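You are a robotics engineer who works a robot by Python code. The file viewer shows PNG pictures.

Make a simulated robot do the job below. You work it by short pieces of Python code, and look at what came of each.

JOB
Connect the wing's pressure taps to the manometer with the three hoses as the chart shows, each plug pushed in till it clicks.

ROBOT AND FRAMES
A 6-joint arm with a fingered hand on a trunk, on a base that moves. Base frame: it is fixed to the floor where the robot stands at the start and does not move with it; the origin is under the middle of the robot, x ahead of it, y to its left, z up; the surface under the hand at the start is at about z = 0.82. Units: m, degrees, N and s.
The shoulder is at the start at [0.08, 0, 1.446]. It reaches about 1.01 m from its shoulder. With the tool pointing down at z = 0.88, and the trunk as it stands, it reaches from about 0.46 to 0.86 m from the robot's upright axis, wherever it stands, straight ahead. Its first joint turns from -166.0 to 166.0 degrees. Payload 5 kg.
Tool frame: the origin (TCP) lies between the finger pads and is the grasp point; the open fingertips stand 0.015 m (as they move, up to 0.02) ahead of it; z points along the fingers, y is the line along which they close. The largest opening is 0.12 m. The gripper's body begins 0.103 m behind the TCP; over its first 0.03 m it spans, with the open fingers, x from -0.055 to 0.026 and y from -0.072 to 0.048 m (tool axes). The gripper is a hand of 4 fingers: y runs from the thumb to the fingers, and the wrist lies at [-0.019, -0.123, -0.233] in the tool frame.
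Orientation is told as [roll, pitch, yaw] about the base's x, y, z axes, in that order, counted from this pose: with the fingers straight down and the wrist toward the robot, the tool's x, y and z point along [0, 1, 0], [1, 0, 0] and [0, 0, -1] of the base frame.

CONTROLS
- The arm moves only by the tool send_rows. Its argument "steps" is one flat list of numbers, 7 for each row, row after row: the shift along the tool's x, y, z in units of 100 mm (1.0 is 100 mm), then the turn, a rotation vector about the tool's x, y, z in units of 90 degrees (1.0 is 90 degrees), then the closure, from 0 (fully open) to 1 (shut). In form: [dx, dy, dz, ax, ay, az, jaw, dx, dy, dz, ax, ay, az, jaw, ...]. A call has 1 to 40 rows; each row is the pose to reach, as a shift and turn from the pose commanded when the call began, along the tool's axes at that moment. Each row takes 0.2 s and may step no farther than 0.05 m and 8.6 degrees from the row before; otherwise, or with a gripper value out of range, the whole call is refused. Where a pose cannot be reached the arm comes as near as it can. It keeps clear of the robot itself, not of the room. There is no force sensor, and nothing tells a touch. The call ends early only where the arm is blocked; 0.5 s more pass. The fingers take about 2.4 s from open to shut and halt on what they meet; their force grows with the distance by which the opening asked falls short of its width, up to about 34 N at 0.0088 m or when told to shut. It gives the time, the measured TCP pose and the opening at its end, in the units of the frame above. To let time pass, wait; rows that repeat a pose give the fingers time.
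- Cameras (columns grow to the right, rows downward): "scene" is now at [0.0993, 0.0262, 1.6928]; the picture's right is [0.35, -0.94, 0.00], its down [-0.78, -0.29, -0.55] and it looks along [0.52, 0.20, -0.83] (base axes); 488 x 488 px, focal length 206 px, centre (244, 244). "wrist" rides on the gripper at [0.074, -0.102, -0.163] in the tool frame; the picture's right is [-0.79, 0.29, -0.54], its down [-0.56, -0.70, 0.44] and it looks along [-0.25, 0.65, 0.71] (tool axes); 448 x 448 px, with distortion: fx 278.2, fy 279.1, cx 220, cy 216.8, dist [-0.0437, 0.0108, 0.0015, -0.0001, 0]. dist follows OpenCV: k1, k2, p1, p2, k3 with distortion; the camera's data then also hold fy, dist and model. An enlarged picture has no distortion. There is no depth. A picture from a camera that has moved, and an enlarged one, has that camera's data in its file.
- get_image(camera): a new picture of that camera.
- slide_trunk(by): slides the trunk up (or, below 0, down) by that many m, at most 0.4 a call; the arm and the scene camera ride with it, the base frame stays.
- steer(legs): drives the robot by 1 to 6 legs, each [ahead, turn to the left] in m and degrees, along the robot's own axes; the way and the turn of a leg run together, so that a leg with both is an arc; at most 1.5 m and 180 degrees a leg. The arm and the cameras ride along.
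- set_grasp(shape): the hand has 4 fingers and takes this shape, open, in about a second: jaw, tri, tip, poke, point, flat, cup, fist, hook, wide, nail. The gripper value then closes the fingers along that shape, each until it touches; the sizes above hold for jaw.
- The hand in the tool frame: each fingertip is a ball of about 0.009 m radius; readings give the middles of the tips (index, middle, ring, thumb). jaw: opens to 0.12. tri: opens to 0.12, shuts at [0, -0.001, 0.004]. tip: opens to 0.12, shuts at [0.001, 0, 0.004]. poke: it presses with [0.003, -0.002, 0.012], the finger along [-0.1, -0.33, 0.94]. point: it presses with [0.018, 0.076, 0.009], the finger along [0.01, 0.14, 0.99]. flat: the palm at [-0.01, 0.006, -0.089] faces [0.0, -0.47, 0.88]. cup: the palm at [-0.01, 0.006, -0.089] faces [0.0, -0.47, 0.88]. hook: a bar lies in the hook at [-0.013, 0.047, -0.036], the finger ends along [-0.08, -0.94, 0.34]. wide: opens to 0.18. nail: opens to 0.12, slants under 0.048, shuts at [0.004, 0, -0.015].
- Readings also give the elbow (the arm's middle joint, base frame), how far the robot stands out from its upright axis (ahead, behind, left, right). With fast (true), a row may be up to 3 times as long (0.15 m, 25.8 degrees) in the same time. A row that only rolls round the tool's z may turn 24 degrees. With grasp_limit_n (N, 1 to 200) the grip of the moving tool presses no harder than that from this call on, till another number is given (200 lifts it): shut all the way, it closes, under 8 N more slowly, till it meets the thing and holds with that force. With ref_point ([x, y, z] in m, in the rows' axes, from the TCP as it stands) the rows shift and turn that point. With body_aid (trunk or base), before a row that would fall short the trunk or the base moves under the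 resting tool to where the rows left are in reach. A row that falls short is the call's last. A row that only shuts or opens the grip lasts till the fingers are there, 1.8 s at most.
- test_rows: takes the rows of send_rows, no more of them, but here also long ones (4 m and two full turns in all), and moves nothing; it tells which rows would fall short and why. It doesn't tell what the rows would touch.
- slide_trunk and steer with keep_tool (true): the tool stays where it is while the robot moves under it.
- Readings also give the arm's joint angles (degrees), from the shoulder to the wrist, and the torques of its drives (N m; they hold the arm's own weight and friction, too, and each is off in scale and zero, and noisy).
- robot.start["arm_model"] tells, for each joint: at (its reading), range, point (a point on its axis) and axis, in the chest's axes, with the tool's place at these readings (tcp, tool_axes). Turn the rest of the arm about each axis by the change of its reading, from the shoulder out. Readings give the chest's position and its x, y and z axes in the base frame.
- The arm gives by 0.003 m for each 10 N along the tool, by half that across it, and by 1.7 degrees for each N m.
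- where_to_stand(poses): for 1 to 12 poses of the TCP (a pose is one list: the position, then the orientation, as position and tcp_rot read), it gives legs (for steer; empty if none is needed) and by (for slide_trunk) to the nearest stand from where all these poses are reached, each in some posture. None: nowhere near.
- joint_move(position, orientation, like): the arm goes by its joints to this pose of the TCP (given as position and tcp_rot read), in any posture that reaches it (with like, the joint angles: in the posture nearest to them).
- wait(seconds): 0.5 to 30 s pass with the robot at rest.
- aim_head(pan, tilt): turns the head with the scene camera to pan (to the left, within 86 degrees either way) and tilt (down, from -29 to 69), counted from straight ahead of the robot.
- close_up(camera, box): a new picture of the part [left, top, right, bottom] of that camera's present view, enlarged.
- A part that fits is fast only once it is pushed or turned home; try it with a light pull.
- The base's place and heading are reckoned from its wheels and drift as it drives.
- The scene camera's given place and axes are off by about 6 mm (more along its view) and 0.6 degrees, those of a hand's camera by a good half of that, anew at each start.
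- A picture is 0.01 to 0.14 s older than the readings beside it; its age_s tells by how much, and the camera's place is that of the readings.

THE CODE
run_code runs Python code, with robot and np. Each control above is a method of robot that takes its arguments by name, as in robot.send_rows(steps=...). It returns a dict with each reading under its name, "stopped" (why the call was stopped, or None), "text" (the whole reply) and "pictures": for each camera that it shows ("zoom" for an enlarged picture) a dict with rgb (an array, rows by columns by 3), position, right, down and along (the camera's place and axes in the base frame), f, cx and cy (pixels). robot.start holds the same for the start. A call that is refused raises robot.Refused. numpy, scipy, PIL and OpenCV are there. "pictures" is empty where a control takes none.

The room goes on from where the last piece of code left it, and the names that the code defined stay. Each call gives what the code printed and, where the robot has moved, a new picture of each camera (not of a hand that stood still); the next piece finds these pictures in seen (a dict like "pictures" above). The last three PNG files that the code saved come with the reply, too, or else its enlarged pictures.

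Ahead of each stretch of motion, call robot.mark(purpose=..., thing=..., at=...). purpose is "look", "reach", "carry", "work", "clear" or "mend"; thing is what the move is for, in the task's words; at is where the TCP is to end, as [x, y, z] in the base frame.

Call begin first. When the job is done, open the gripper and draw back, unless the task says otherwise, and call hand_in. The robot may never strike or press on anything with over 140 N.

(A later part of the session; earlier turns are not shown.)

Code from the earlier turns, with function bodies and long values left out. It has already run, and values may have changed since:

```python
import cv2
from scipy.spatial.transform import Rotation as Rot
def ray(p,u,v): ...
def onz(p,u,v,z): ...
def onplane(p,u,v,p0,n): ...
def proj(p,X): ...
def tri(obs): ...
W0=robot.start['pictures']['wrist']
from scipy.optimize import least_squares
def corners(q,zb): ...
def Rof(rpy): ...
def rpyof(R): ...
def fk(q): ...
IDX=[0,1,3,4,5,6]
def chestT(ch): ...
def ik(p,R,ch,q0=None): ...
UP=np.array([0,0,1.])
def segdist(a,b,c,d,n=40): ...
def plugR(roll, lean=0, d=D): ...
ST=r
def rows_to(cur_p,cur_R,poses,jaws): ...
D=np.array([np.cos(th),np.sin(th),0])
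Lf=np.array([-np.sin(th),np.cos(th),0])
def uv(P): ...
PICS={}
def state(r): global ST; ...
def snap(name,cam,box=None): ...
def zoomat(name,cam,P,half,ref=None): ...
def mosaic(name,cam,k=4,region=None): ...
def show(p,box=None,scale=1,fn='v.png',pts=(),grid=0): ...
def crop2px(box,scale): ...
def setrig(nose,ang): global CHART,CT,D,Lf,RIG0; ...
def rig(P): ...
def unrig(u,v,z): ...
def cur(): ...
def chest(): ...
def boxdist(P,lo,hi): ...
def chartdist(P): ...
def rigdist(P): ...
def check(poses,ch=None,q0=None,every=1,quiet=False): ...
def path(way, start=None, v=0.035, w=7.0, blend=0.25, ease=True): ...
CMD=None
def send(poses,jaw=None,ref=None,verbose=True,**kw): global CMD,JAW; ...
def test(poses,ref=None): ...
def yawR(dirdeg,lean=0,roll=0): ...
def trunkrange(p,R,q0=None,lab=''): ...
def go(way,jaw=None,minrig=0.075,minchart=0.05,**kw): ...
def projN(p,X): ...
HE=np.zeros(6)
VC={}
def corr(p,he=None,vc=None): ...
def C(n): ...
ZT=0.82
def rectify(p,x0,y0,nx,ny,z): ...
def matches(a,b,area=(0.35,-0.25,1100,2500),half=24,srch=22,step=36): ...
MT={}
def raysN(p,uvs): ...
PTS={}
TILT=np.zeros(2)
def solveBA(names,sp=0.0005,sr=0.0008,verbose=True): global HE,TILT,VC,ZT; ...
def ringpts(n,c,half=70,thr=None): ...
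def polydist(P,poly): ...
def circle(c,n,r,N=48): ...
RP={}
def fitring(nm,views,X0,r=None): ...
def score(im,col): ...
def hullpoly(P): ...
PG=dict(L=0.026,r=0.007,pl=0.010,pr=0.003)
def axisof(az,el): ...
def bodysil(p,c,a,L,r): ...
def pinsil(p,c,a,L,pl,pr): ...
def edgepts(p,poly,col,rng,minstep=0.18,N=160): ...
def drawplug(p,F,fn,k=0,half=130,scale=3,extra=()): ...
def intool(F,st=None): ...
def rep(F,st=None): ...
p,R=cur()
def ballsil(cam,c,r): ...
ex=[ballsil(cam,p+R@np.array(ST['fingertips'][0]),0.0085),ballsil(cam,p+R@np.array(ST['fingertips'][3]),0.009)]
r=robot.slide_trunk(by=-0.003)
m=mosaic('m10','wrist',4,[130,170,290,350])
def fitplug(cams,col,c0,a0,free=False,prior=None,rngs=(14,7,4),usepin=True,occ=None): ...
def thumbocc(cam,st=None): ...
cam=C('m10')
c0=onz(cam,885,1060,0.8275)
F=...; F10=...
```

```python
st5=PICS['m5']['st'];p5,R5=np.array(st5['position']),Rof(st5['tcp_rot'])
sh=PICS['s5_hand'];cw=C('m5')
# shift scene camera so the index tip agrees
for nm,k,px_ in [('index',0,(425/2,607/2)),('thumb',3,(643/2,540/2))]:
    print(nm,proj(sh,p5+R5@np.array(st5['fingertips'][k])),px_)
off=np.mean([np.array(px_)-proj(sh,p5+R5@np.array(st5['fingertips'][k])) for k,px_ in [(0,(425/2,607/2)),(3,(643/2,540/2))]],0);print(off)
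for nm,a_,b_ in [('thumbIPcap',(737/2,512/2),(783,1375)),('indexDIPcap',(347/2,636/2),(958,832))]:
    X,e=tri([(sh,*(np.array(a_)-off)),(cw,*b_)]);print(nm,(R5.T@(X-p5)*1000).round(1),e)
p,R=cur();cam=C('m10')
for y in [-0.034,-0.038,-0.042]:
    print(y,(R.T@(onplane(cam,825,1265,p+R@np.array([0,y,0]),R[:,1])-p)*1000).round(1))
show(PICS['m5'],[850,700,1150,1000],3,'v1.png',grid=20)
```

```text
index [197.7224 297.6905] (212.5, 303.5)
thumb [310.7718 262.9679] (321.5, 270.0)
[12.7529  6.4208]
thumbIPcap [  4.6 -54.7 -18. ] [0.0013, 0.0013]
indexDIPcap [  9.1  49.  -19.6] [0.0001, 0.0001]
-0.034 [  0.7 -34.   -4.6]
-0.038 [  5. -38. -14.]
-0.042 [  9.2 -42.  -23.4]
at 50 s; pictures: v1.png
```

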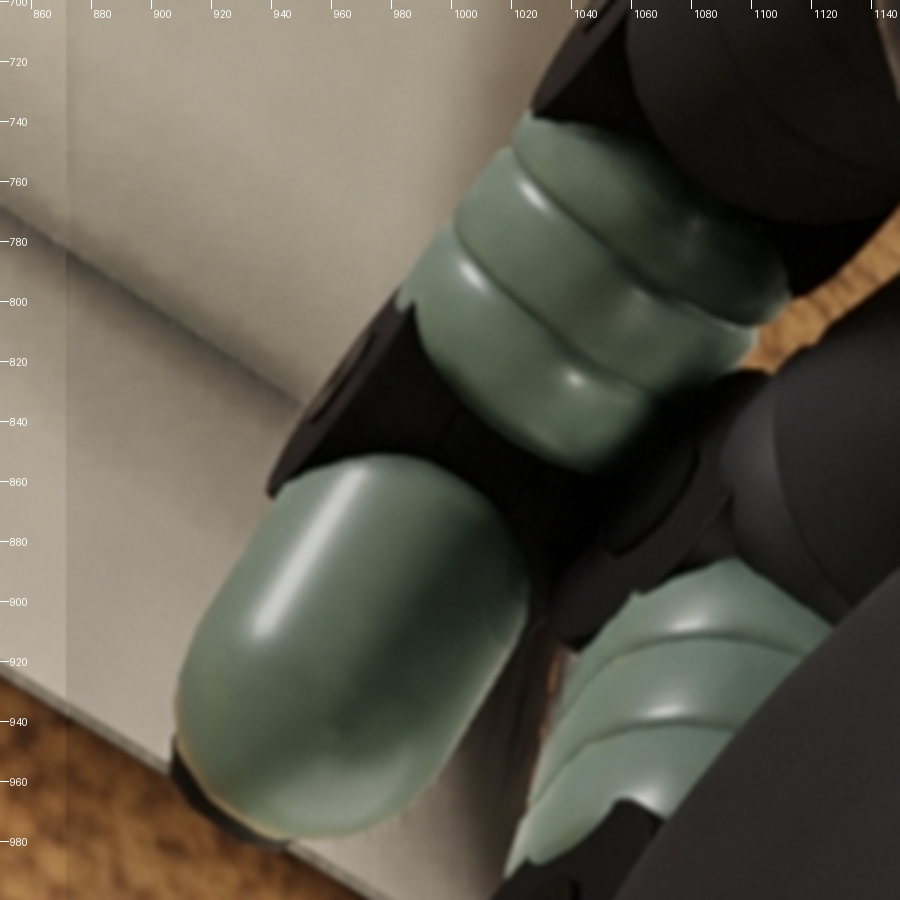

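```python
SOCK={'NOSE':np.array([0.7223,0.5839,0.8608]),'TOP':np.array([0.7302,0.5242,0.8608])}
setrig(SOCK['NOSE'],7.4)
for u in [-0.04,-0.02]: trunkrange(unrig(u,0,0.848),yawR(7.4-14),lab='NOSE'+str(u))
robot.mark(purpose='carry',thing='red hose plug to the NOSE tap',at=[0.69,0.582,0.848])
send([cur()],1.0,grasp_limit_n=20)
r=robot.slide_trunk(by=0.05);state(r);print(r['position'],r['tcp_rot'],r['chest position'],r['finger_gap'],r['fingertips'],r['joint angles'])
m=mosaic('m11','wrist',4,[0,60,290,350]);show(m,[100,400,1150,1400],1,'v1.png',grid=50)
def plugnow(name,col,guess,extra=(),zsig=0.003):
    cam=C(name);st=cam['st'];p,R=np.array(st['position']),Rof(st['tcp_rot']);tips=np.array(st['fingertips']);ym=(tips[0,1]+tips[3,1])/2+0.001;xm=(tips[0,0]+tips[3,0])/2
    def pr(c,a):
        ct,at=R.T@(c-p),R.T@a;pt=ct+at*(xm-ct[0])/at[0]
        return np.array([(pt[1]-ym)/0.0007,(pt[2]+0.013)/zsig])
    F=fitplug([cam]+list(extra),col,p+R@guess[0],R@guess[1],prior=pr,occ=[thumbocc(cam)]+[None]*len(extra));rep(F,st);return F
G=intool(F10,PICS['m10']['st']);F=plugnow('m11','red',G);G=intool(F);drawplug(C('m11'),F,'v2.png',half=150)
```

```text
NOSE-0.04  J6 -125.0
NOSE-0.02  J6 -126.0
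t 50.9 stopped None pos [0.6244 0.5791 0.8144] rot [0.1, 0.0, -84.6] err mm [-0.1  0.3 -0.1] deg [0. 0. 0.] gap 0.0069 chest z 1.3433
  q [4.4, 61.8, 0.0, 10.8, 31.7, -92.3, -123.3] tau [-0.73, 31.72, 0.85, 6.28, 1.25, -0.57, -0.05] tips [0.0059, 0.0107, -0.0147] [0.0025, -0.0149, -0.0174] {"joints allow a turn about the tool's z of": [0.0, 0.0]}
[0.6235, 0.5792, 0.8628] [0.2, 0.0, -84.6] [1.2995, 0.3952, 1.3936] 0.0066 [[0.0054, 0.0114, -0.0147], [-0.0109, -0.0024, -0.0689], [-0.0331, -0.0053, -0.077], [0.0025, -0.0149, -0.0174]] [4.3, 61.6, 0.0, 10.9, 31.7, -92.3, -123.3]
world [0.6309 0.5815 0.8761] az/el [16.8  2.8] | tool mm [  7.7  -1.6 -13.3] yaw/pitch(down+) [-11.4  -2.6] [(97, 37)] 0.45
at 52 s; pictures: scene, wrist, v1.png, v2.png
```

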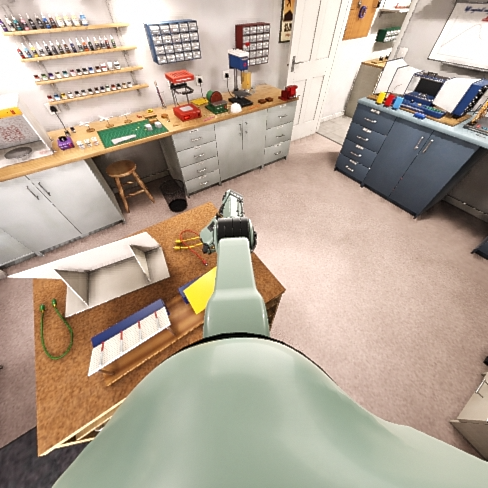

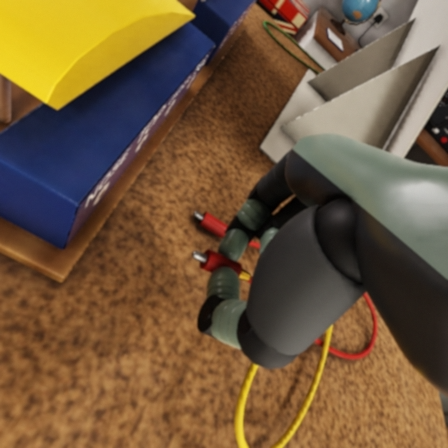

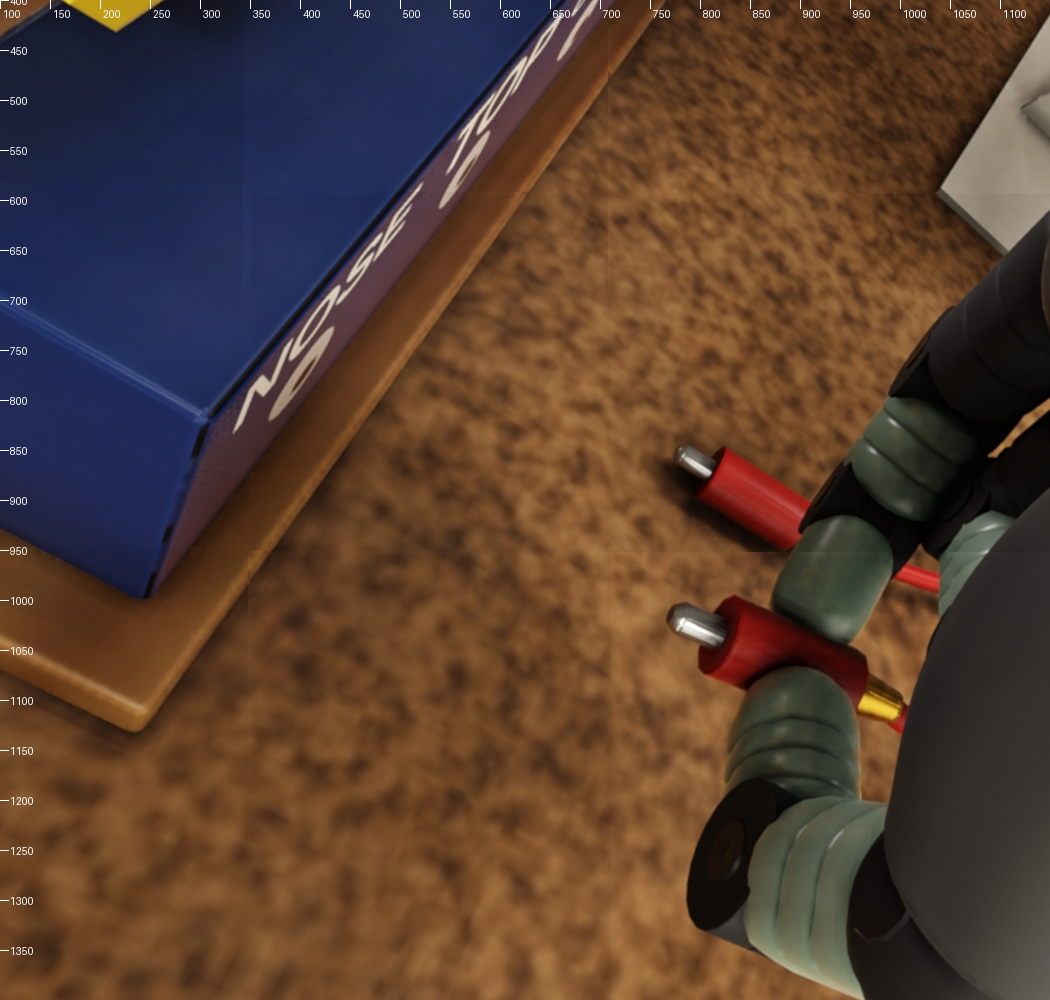

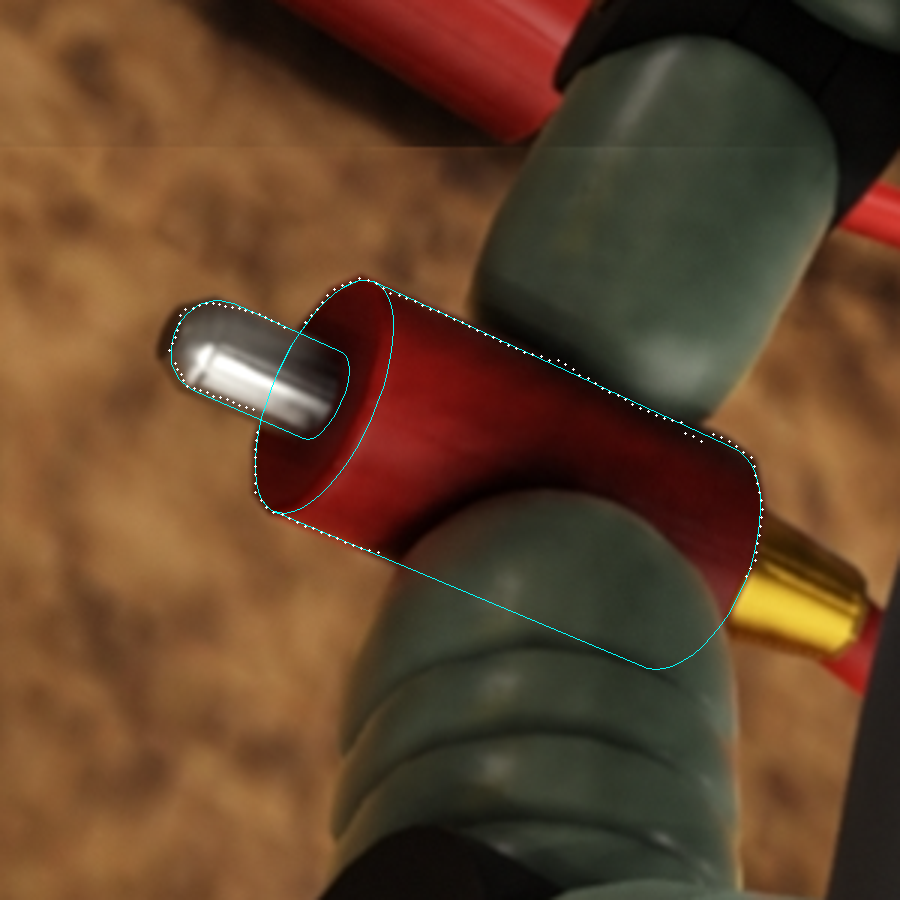

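```python
_ik0=ik
def ik(p,R,ch,q0=None):
    if q0 is not None:
        q0=np.array(q0,float)
        if q0[3]<25: q0[1]-=(25-q0[3])*0.45;q0[3]=25
    return _ik0(p,R,ch,q0)
def addview(n,others):
    for o in others:
        M=matches(o,n);MT[o,n]=M;print(o,n,len(M),(np.median(M[:,4:],0)*1000).round(2) if len(M) else '',end=' | ')
    print()
def ringobs(nm,n,half=70):
    c=projN(C(n),SOCK[nm])[0];pts,e=ringpts(n,c,half);RP[nm,n]=pts
    # centre of the circle, corrected for perspective
    ec=cv2.fitEllipse(projN(C(n),circle(SOCK[nm],D,0.009))[0].astype('f4'))
    cc=np.array(e[0])+c-np.array(ec[0]);print(nm,n,'pred',c.round(1),'seen',cc.round(1),np.round(e[1],1),np.round(ec[1],1))
    PTS.setdefault(nm,[]);PTS[nm]=[o for o in PTS[nm] if o[0]!=n]+[(n,cc[0],cc[1])]
addview('m11',['m4','m5','m6','m7'])
for n in ['m4','m7','m11']:
    for nm in ['NOSE','TOP']: ringobs(nm,n)
PTS['cTL']=[('m4',640,1728),('m6',68,1263),('m7',217,913),('m11',310,817)]
names=['m4','m5','m6','m7','m11'];solveBA(names)
for nm in PTS:
    X,e=tri([(C(n),u,v) for n,u,v in PTS[nm]]);print(nm,X,e,rig(X))
    if nm in SOCK: SOCK[nm]=X
F=plugnow('m11','red',G);G=intool(F)
for u in [-0.04,-0.02]: trunkrange(unrig(u,0,0.848),yawR(7.4-11.4),lab='NOSE'+str(u))
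```

```text
m4 m11 53 [ 0.48 -0.61] | m5 m11 208 [ 0.53 -2.61] | m6 m11 206 [ 0.51 -2.53] | m7 m11 201 [ 0.53 -2.61] | 
NOSE m4 pred [ 502.4 1736.9] seen [ 502.6 1736.9] [10.2 59.5] [ 9.2 58.5]
TOP m4 pred [ 300.1 1781.5] seen [ 300.3 1781.5] [11.4 69. ] [10.4 68.1]
NOSE m7 pred [344.4 841.4] seen [344.4 841.8] [ 16.5 122.4] [ 15.8 120.3]
TOP m7 pred [532.9 620.6] seen [532.7 621.1] [11.3 97.9] [10.9 95.1]
NOSE m11 pred [405.1 777.2] seen [402.1 771.7] [ 14.  114.7] [ 12.6 110.9]
TOP m11 pred [565.9 574.7] seen [564.2 568.7] [ 9.5 95. ] [ 8.7 90.5]
HE mm [1.   0.34 1.12] +- [1.76 1.64 2.29] deg [-0.087 -0.292  0.303] +- [0.205 0.17  0.27 ] ZT 0.8213 +- 0.0032 tilt [ 0.0003 -0.0002] rms 0.36
  m4 [ 0.03 -0.07 -0.2 ] [-0.01   0.002  0.091]
  m5 [-0.2  -0.5  -0.25] [-0.107  0.04  -0.055]
  m6 [-0.31  0.79  0.75] [ 0.055  0.011 -0.005]
  m7 [1.05 0.36 0.55] [ 0.023  0.009 -0.031]
  m11 [-0.56 -0.59 -0.87] [ 0.038 -0.043 -0.003]
NOSE [0.722  0.5838 0.8616] [0.0, 0.0001, 0.0001] [-0.0003 -0.0001  0.8616]
TOP [0.7298 0.5243 0.8615] [0.0, 0.0001, 0.0001] [-0.0002 -0.0601  0.8615]
cTL [0.7182 0.6177 0.8951] [0.0001, 0.0001, 0.0001, 0.0001] [0.0002 0.034  0.8951]
world [0.6304 0.5813 0.8756] az/el [17.1  3.6] | tool mm [  7.1  -1.4 -12.8] yaw/pitch(down+) [-11.7  -3.4] [(97, 36)] 0.42
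NOSE-0.04 1.34(e65,w114,r90,c351) 1.36(e62,w111,r104,c351) 1.38(e59,w109,r118,c351) 1.40(e55,w106,r133,c351) 1.42(e51,w103,r147,c351) 1.44(e47,w99,r156,c351) 1.46(e41,w96,r164,c351) 1.48(e34,w91,r171,c351) 1.50(e22,w85,r176,c352) J6 -127.0
NOSE-0.02 1.36(e67,w114,r99,c361) 1.38(e64,w111,r112,c361) 1.40(e61,w108,r124,c361) 1.42(e57,w106,r137,c361) 1.44(e53,w103,r149,c361) 1.46(e48,w99,r158,c361) 1.48(e43,w96,r165,c361) 1.50(e36,w91,r170,c361) 1.52(e25,w85,r174,c361) J6 -128.0
at 52 s; pictures: none, as the robot has not moved
```

```python
setrig(SOCK['NOSE'],7.45)
def toolof(name):
    st=PICS[name]['st'];p,R=np.array(st['position']),Rof(st['tcp_rot']);vc=VC.get(name,np.zeros(6))
    c0=corr(PICS[name],HE,None)['position'];dR=Rot.from_rotvec(vc[3:]).as_matrix()
    return dR@(p-c0)+c0+vc[:3],dR@R
def plugnow(name,col,guess,extra=(),zsig=0.003,quiet=False):
    cam=C(name);st=cam['st'];p,R=toolof(name);tips=np.array(st['fingertips']);ym=(tips[0,1]+tips[3,1])/2+0.001;xm=(tips[0,0]+tips[3,0])/2
    def pr(c,a):
        ct,at=R.T@(c-p),R.T@a;pt=ct+at*(xm-ct[0])/at[0]
        return np.array([(pt[1]-ym)/0.0007,(pt[2]+0.013)/zsig])
    F=fitplug([cam]+list(extra),col,p+R@guess[0],R@guess[1],prior=pr if zsig else None,occ=[[ballsil(cam,p+R@tips[3],0.0122)]]+[None]*len(extra))
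    c,a=R.T@(F['c']-p),R.T@F['a'];F['G']=(c,a)
    if not quiet: print('plug rig mm',(rig(F['c'])*1000).round(1),'az/el',np.degrees([np.arctan2(F['a']@Lf,F['a']@D),np.arcsin(F['a'][2])]).round(1),'| tool mm',(c*1000).round(1),'yaw/pitch',np.degrees([np.arctan2(a[1],a[0]),np.arcsin(a[2])]).round(1),F['n'],round(F['med'],2),(F['g']*1000).round(2))
    return F
def handfor(G,c,a=None,roll=0):
    a=D if a is None else a
    Rb=plugR(roll,0,a)
    ax=np.cross(G[1],[1,0,0]);Rg_=Rot.from_rotvec(ax/(np.linalg.norm(ax)+1e-12)*np.arccos(np.clip(G[1][0],-1,1))).as_matrix()
    R=Rb@Rg_;return np.array(c)-R@G[0],R
F=plugnow('m11','red',G);G=F['G']
P1=handfor(G,SOCK['NOSE']-D*0.030);print(P1[0],rpyof(P1[1]))
go([P1],v=0.015,w=3)
m=mosaic('m12','wrist',4,[0,0,330,448])
addview('m12',['m4','m5','m6','m7','m11'])
s=snap('s12','scene');zoomat('s12_hand','scene',SOCK['NOSE']-D*0.03,40,s);show(PICS['s12_hand'],None,2,'v2.png')
show(m,[400,600,1150,1400],1.3,'v1.png',grid=50)
```

```text
plug rig mm [-91.4   9.  875.1] az/el [9.4 3.1] | tool mm [  7.4  -1.5 -13.3] yaw/pitch [-11.4  -2.8] [(97, 37)] 0.44 [25.71  6.85  9.27  2.58]
[0.6841 0.5789 0.8487] [ -2.8375  -0.2834 -93.9529]
{'err': np.float64(0.0), 'arm_rig': np.float64(0.123), 'arm_chart': np.float64(0.326), 'cam_chart': np.float64(0.357), 'cam_rig': np.float64(0.088), 'hand_chart': np.float64(0.178)} q end [   8.   35.    0.   61.   37. -107. -107.] elbow 25.0 61.0 J5 107.0 J6 119.0
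t 53.9 stopped None pos [0.685  0.5785 0.848 ] rot [-3.1, -0.4, -94.1] err mm [ 0.9 -0.4 -0.7] deg [-0.1   0.27 -0.15] gap 0.0066 chest z 1.3933
  q [8.2, 35.0, 0.0, 61.6, 36.9, -107.1, -106.6] tau [-0.25, 27.14, 0.23, 6.85, 1.56, -0.46, -0.11] tips [0.0054, 0.0114, -0.0147] [0.0025, -0.0149, -0.0174] {"joints allow a turn about the tool's z of": [210.0, -60.0]}
m4 m12 14 [-0.12  0.4 ] | m5 m12 234 [-0.35  0.24] | m6 m12 243 [-0.35  0.25] | m7 m12 242 [-0.36  0.29] | m11 m12 128 [-0.32  0.28] |
at 55 s; pictures: scene, wrist, v2.png, v1.png
```

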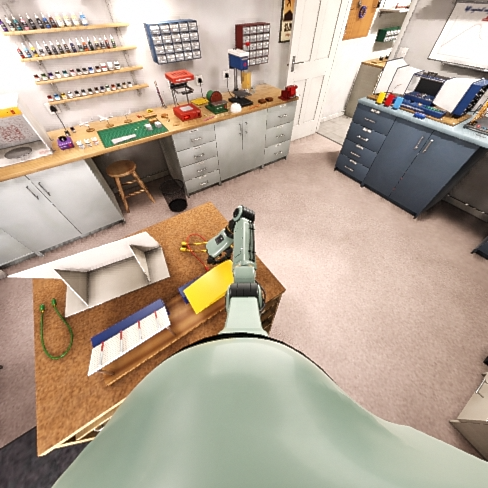

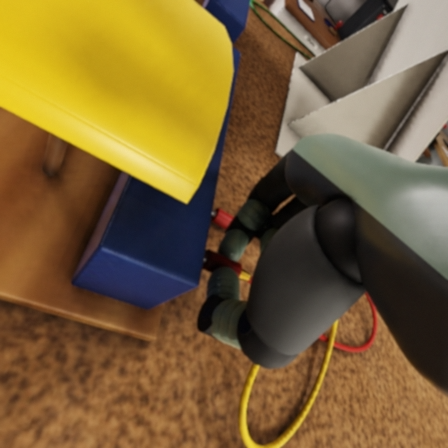

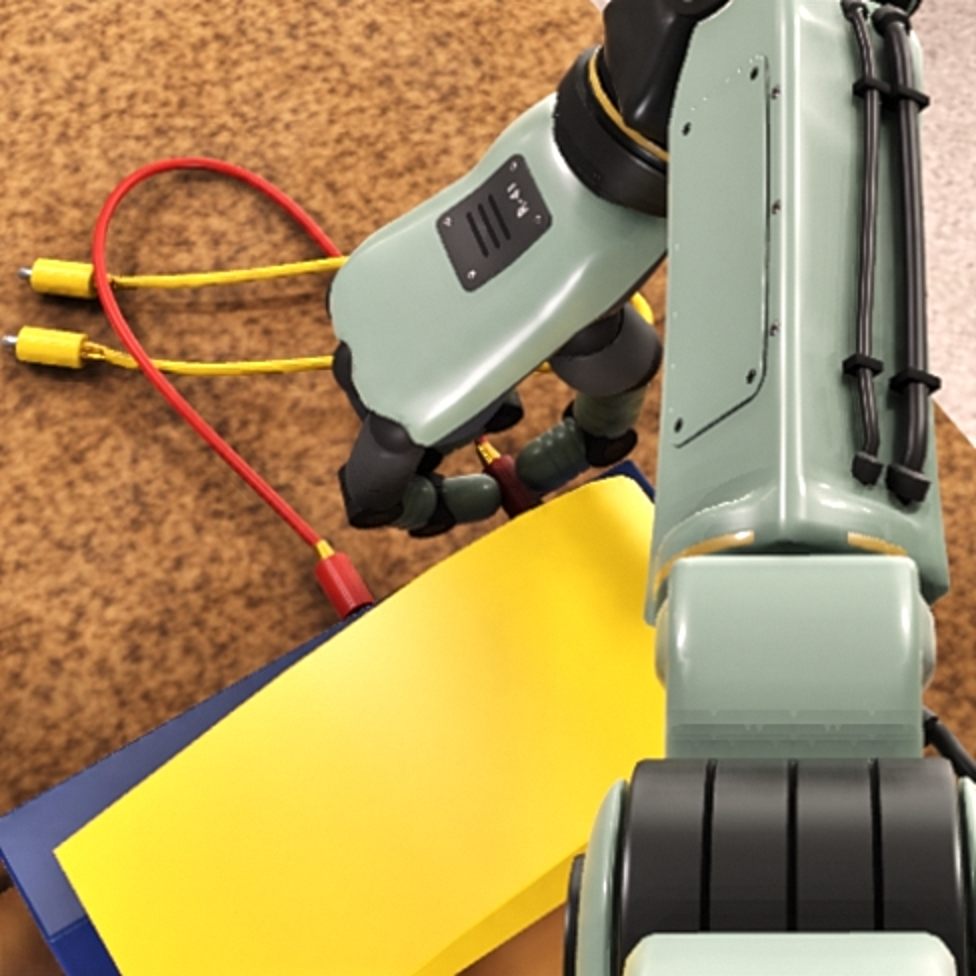

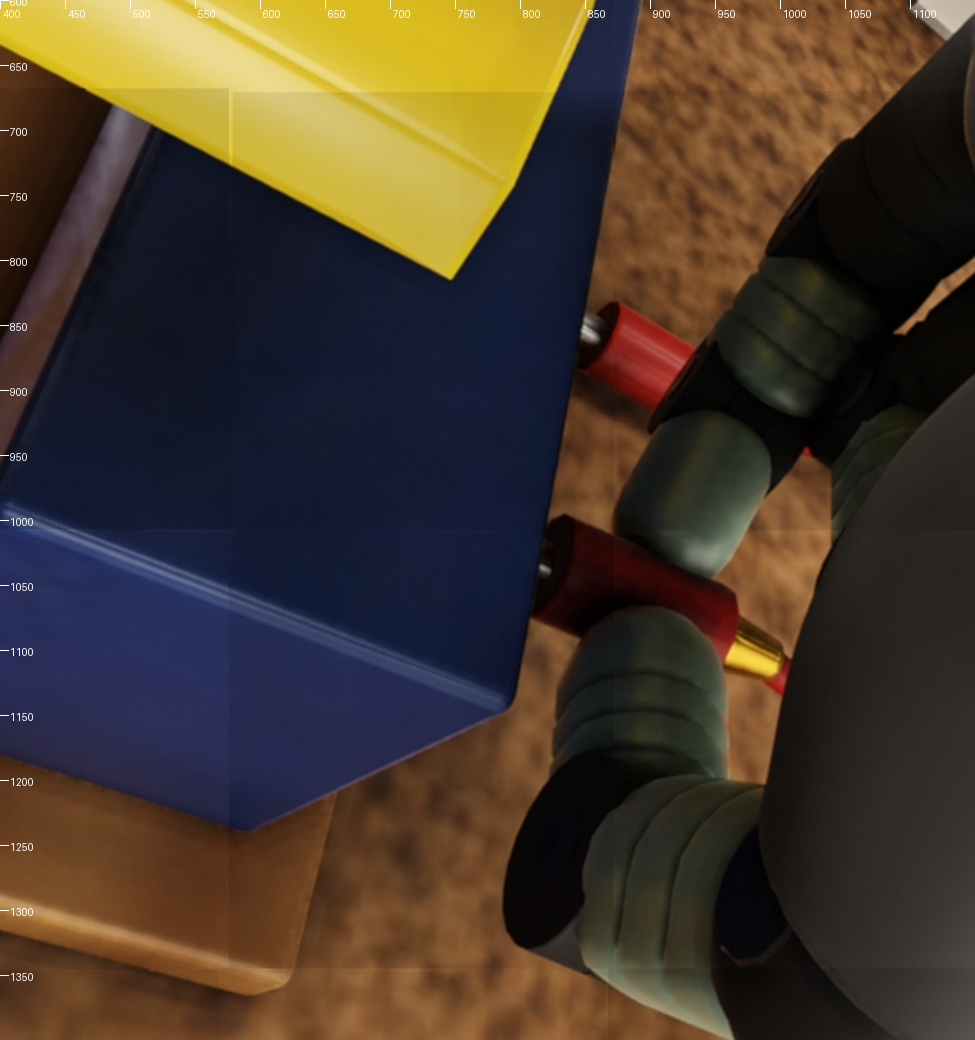

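```python
_R0=Rof(robot.start['tcp_rot']);_p0=np.array(robot.start['position'])
MR=_R0.T@np.array([W0['right'],W0['down'],W0['along']]).T;U_,_,V_=np.linalg.svd(MR);MR=U_@V_;MP=_R0.T@(W0['position']-_p0);print(MP)
def toolraw(p):
    Rc=np.array([p['right'],p['down'],p['along']]).T;U_,_,V_=np.linalg.svd(Rc);R=U_@V_@MR.T
    return p['position']-R@MP,R
def toolof(name):
    p,R=toolraw(PICS[name]);vc=VC.get(name,np.zeros(6))
    c0=corr(PICS[name],HE,None)['position'];dR=Rot.from_rotvec(vc[3:]).as_matrix()
    return dR@(p-c0)+c0+vc[:3],dR@R
def settle():
    last=None
    for i in range(8):
        r=robot.get_image(camera='wrist');tt=r['text'];pos=r['pictures']['wrist']['position'];im=r['pictures']['wrist']
        if last is not None and np.all(pos==last[0]) and np.all(im['right']==last[1]): break
        last=(pos,im['right'])
    return i
def localize(n,others,extra=None,sp=0.001,sr=0.002):
    VC.pop(n,None);obs=[]
    for it in range(2):
        obs=[]
        for o in others:
            M=matches(o,n)
            if len(M)>5:
                MT[o,n]=M;co=C(o);d=raysN(co,M[:,:2]);nrm=np.array([-TILT[0],-TILT[1],1.]);X=co['position']+d*((np.array([0.65,0.4,ZT])-co['position'])@nrm/(d@nrm))[:,None]
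                obs.append(np.hstack([X,M[:,2:4]]))
        O=np.vstack(obs);O=O[np.random.RandomState(0).permutation(len(O))[:400]]
        def f(x):
            c=corr(PICS[n],HE,x);uvp,z=projN(c,O[:,:3]);e=((uvp-O[:,3:])*(z/c['f'])[:,None]).ravel()/0.0002
            res=[np.sign(e)*np.sqrt(2*(np.sqrt(1+e*e)-1)),x[:3]/sp,x[3:]/sr]
            for X,u,v in (extra or []): res.append((projN(c,X)[0]-[u,v])/1.0)
            return np.concatenate(res)
        s=least_squares(f,VC.get(n,np.zeros(6)),x_scale=1e-3);VC[n]=s.x
        if np.abs(s.x[:3]).max()<0.002: break
    print(n,len(O),'corr mm',(s.x[:3]*1000).round(2),'deg',np.degrees(s.x[3:]).round(3),'rms',np.sqrt(np.mean(s.fun**2)).round(2))
print(settle())
for n in ['m7','m11','m12']: print(n,(toolraw(PICS[n])[0]-np.array(PICS[n]['st']['position']))*1000)
m=mosaic('m12','wrist',4,[0,0,330,448]);print((toolraw(m)[0]-np.array(ST['position']))*1000)
localize('m12',['m5','m6','m7','m11'])
cTL=tri([(C(n),u,v) for n,u,v in PTS['cTL']])[0];print('corner pred',projN(C('m12'),cTL)[0])
p,R=toolof('m12');print('same grip ->',rig(p+R@G[0])*1000,np.degrees([np.arctan2((R@G[1])@Lf,(R@G[1])@D),np.arcsin((R@G[1])[2])]))
F=plugnow('m12','red',G);drawplug(C('m12'),F,'v1.png',half=150,extra=[projN(C('m12'),circle(SOCK['NOSE'],D,0.003))[0],projN(C('m12'),np.array([cTL,cTL-Lf*0.1]))[0]])
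```

```text
[ 0.0739 -0.102  -0.1642]
1
m7 [-1.513   0.3679 -0.6887]
m11 [0.9533 0.8244 0.5607]
m12 [-1.3945  1.2404  1.0918]
[-1.493   1.2971  1.205 ]
m12 400 corr mm [ 0.11 -0.49 -0.26] deg [-0.019 -0.037 -0.014] rms 0.44
corner pred [ 796.159  1140.2049]
same grip -> [-30.3224   0.4462 861.7689] [-0.0131 -0.1767]
plug rig mm [-31.3   0.2 861.6] az/el [-2.2 -3.3] | tool mm [  6.5  -1.1 -13.1] yaw/pitch [-9.2  0.3] [(84, 0)] 0.28 [25.7   6.77  9.3   2.7 ]
at 55 s; pictures: v1.png
```

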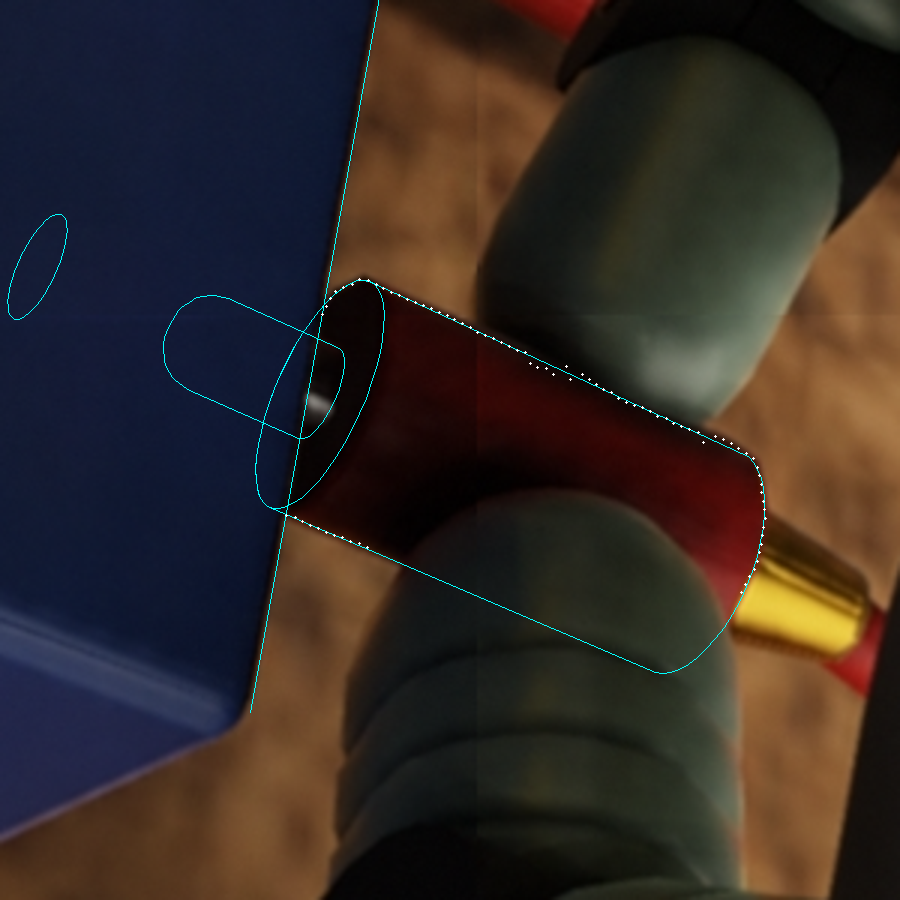

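```python
robot.mark(purpose='work',thing='push the red plug into the NOSE tap',at=[float(x) for x in CMD[0]+D*0.019])
def push(dists,extra=np.zeros(3),jaw=None,**kw):
    p,R=CMD;return send([(p+extra+D*d,R) for d in dists],jaw,ref=CMD,**kw)
def look(n,col,others,G,reg=[60,0,330,448],fit=True,extra=()):
    settle();m=mosaic(n,'wrist',4,reg);localize(n,others);p,R=toolof(n)
    print('same grip ->',(rig(p+R@G[0])*1000).round(1),np.degrees([np.arctan2((R@G[1])@Lf,(R@G[1])@D),np.arcsin((R@G[1])[2])]).round(1))
    F=dict(c=p+R@G[0],a=R@G[1],g=np.array([PG['L'],PG['r'],PG['pl'],PG['pr']]))
    drawplug(C(n),F,'v1.png',half=150,extra=extra)
    if fit:
        try: return plugnow(n,col,G)
        except Exception as e: print('fit failed',e)
push([0.003,0.006,0.009,0.011,0.013])
F=look('m13','red',['m5','m6','m7','m11'],G)
```

```text
t 55.8 stopped None pos [0.6955 0.5801 0.8501] rot [-3.0, -0.3, -94.0] err mm [-1.5 -0.5  1.4] deg [-0.01  0.16 -0.05] gap 0.0066 chest z 1.3928
  q [8.9, 33.3, 0.0, 64.7, 37.0, -108.5, -106.3] tau [0.55, 22.46, 0.97, 7.15, 0.62, -1.36, 0.13] tips [0.0054, 0.0114, -0.0147] [0.0025, -0.0149, -0.0174] {"joints allow a turn about the tool's z of": [210.0, -20.0]}
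m13 400 corr mm [0.65 0.93 0.16] deg [ 0.002  0.063 -0.062] rms 0.4
same grip -> [-18.8  -0.2 861.3] [-0.1 -0.1]
plug rig mm [-19.6  -0.5 861.2] az/el [-4.2 -3.5] | tool mm [  6.7  -1.1 -13.1] yaw/pitch [-7.3  0.5] [(41, 0)] 0.3 [25.7  6.8  9.3  2.7]
at 56 s; pictures: scene, wrist, v1.png
```

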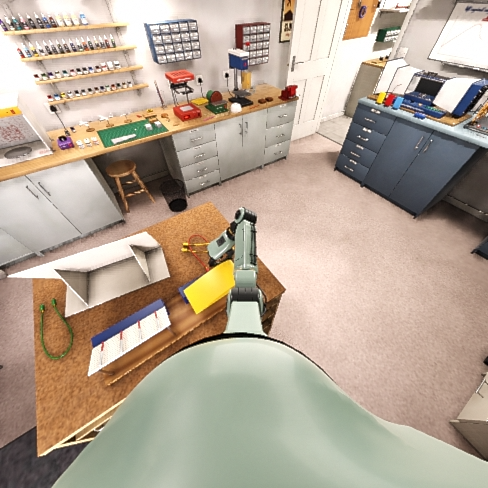

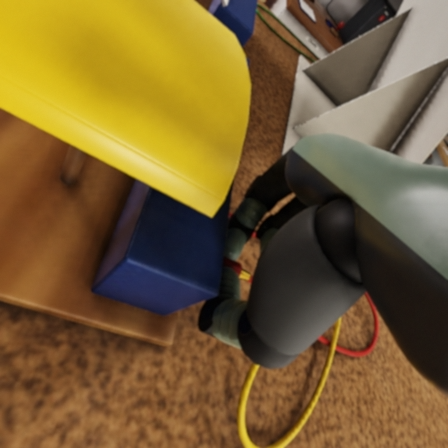

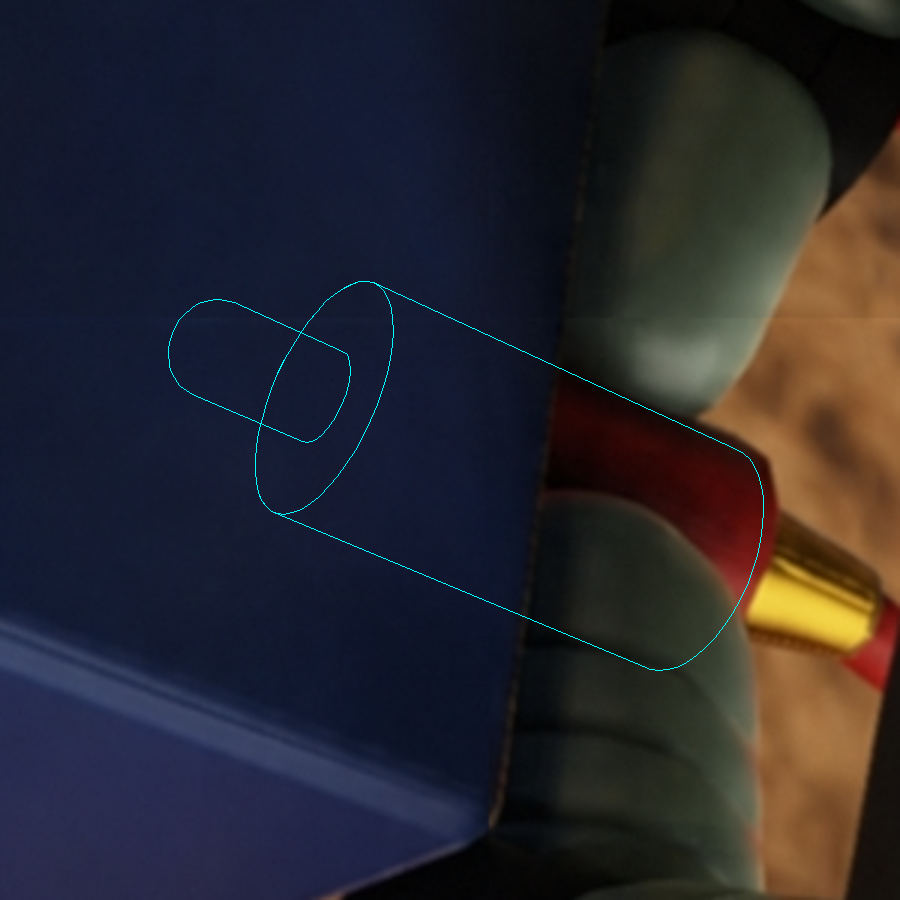

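```python
def jac(st,ptool):
    q=np.array(st['joint angles']);Rc=np.array(st['chest axes']).T;J=[]
    for i in IDX:
        h=np.zeros(7);h[i]=0.05;a,Ra,_=fk(q+h);b,Rb,_=fk(q-h)
        J.append(Rc@((a+Ra@ptool)-(b+Rb@ptool))/np.radians(0.1))
    return np.array(J)
def force(st0,st1,ptool=np.array([0.028,-0.006,-0.014]),dg=np.zeros(7)):
    dt=(np.array(st1['joint torques'])-np.array(st0['joint torques'])-dg)[IDX];J=jac(st1,ptool);w=1/np.array([0.5,0.6,0.4,0.2,0.15,0.1])
    Fw=np.linalg.lstsq(J*w[:,None],-dt*w,rcond=None)[0]
    print('force on hand u,v,z',np.array([Fw@D,Fw@Lf,Fw[2]]).round(1),'resid',(J@Fw+dt).round(2))
force(PICS['m12']['st'],PICS['m13']['st'],dg=np.array([0,-0.4,0,0,0,0,0]))
force(PICS['m7']['st'],PICS['m8']['st'],ptool=np.array([0.002,0.04,-0.012]))
print(rig(toolof('m12')[0])*1000,rig(toolof('m13')[0])*1000)
show(PICS['m13'],[860,960,1040,1160],4,'v1.png',grid=20);show(PICS['m12'],[860,960,1040,1160],4,'v2.png',grid=20)
```

```text
force on hand u,v,z [-4.8 -0.2  1.6] resid [-0.35 -1.44  1.52 -0.24  0.09  0.14]
force on hand u,v,z [-0.4 -0.7 12.9] resid [-0.13 -0.2   0.29 -0.   -0.03 -0.17]
[-38.5656   0.4733 848.9216] [-27.0519  -0.1968 848.4368]
at 56 s; pictures: v1.png, v2.png
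```

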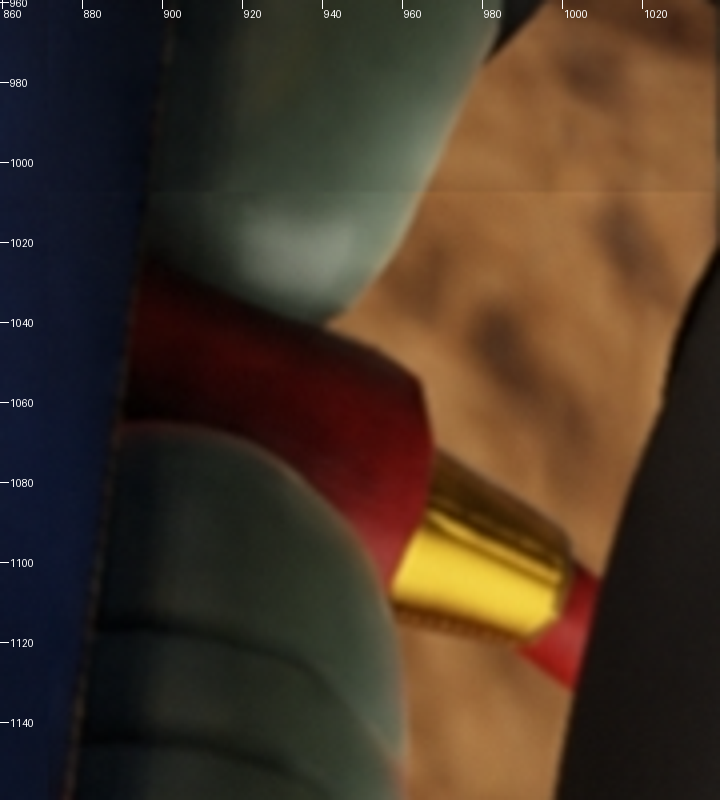

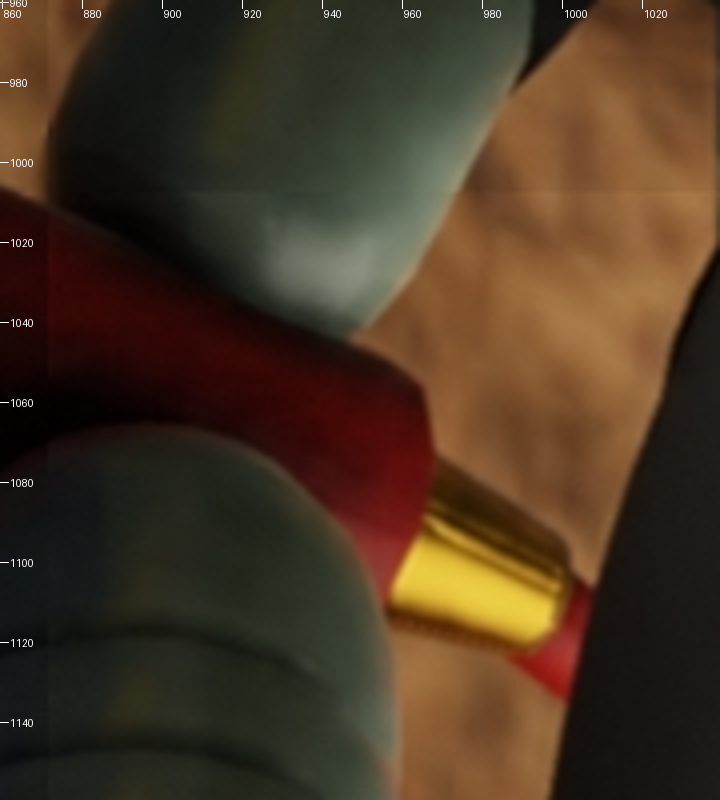

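```python
push([0.002,0.004])
F=look('m14','red',['m5','m6','m7','m11'],G,fit=False)
force(PICS['m12']['st'],PICS['m14']['st'],dg=np.array([0,-0.5,0,0,0,0,0]))
show(PICS['m14'],[860,960,1040,1160],4,'v2.png',grid=20)
```

```text
t 57.0 stopped None pos [0.698  0.5789 0.8492] rot [-3.0, -0.4, -94.2] err mm [-3.  -2.2  0.5] deg [-0.1   0.17 -0.25] gap 0.006 chest z 1.3928
  q [9.0, 32.8, 0.0, 65.7, 37.1, -108.8, -106.1] tau [3.52, 22.77, 0.15, 5.3, -0.44, -1.89, 0.07] tips [0.0057, 0.011, -0.0145] [0.0017, -0.0143, -0.0169] {"joints allow a turn about the tool's z of": [210.0, -20.0]}
m14 400 corr mm [-0.11 -0.5  -0.07] deg [-0.032  0.029 -0.07 ] rms 0.56
same grip -> [-16.6  -0.5 861.6] [-0.2 -0.2]
force on hand u,v,z [-8.6 -4.   2.5] resid [-0.06 -0.07  0.1  -0.12  0.07  0.15]
at 57 s; pictures: scene, wrist, v1.png, v2.png
```

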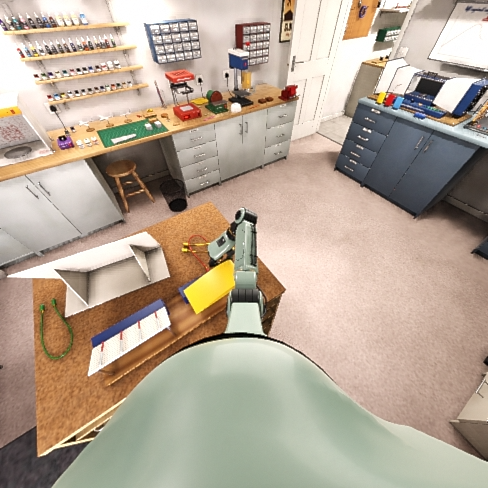

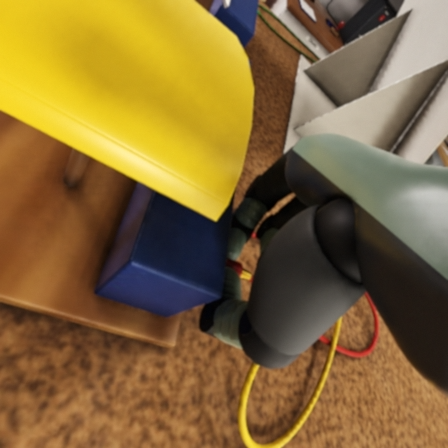

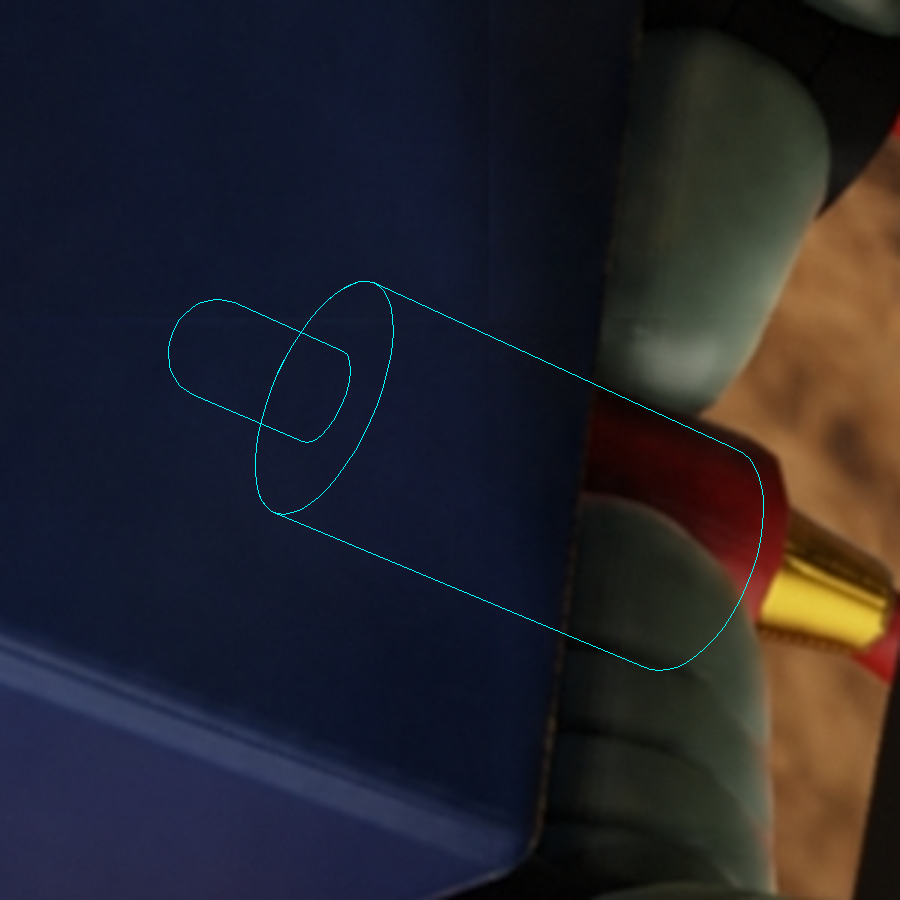

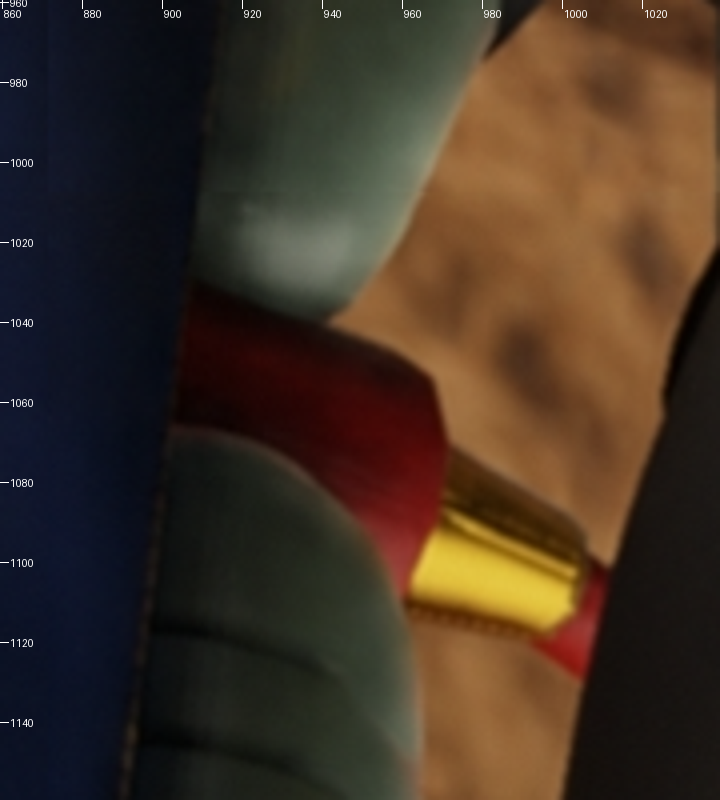

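```python
push([0.002,0.004],extra=-Lf*0.001+UP*0.0003)
F=look('m15','red',['m5','m6','m7','m11'],G,fit=False)
force(PICS['m12']['st'],PICS['m15']['st'],dg=np.array([0,-0.6,0,0,0,0,0]))
show(PICS['m15'],[860,960,1040,1160],4,'v2.png',grid=20)
```

```text
t 57.7 stopped None pos [0.6999 0.5798 0.8504] rot [-3.1, -0.2, -94.2] err mm [-5.2 -0.8  1.4] deg [ 0.1   0.26 -0.25] gap 0.0053 chest z 1.3928
  q [9.1, 32.3, 0.0, 66.6, 37.2, -109.3, -105.9] tau [4.46, 19.38, 0.23, 5.57, -0.93, -2.63, 0.48] tips [0.0057, 0.011, -0.0145] [0.0012, -0.0132, -0.0166] {"joints allow a turn about the tool's z of": [210.0, -10.0]}
m15 400 corr mm [-0.91 -0.99  0.6 ] deg [0.055 0.079 0.001] rms 0.46
same grip -> [-14.3  -0.3 862.6] [-0.2 -0.3]
force on hand u,v,z [-12.6  -3.6   2.9] resid [ 0.2  -1.35  1.16 -0.22  0.25  0.43]
at 58 s; pictures: scene, wrist, v1.png, v2.png
```

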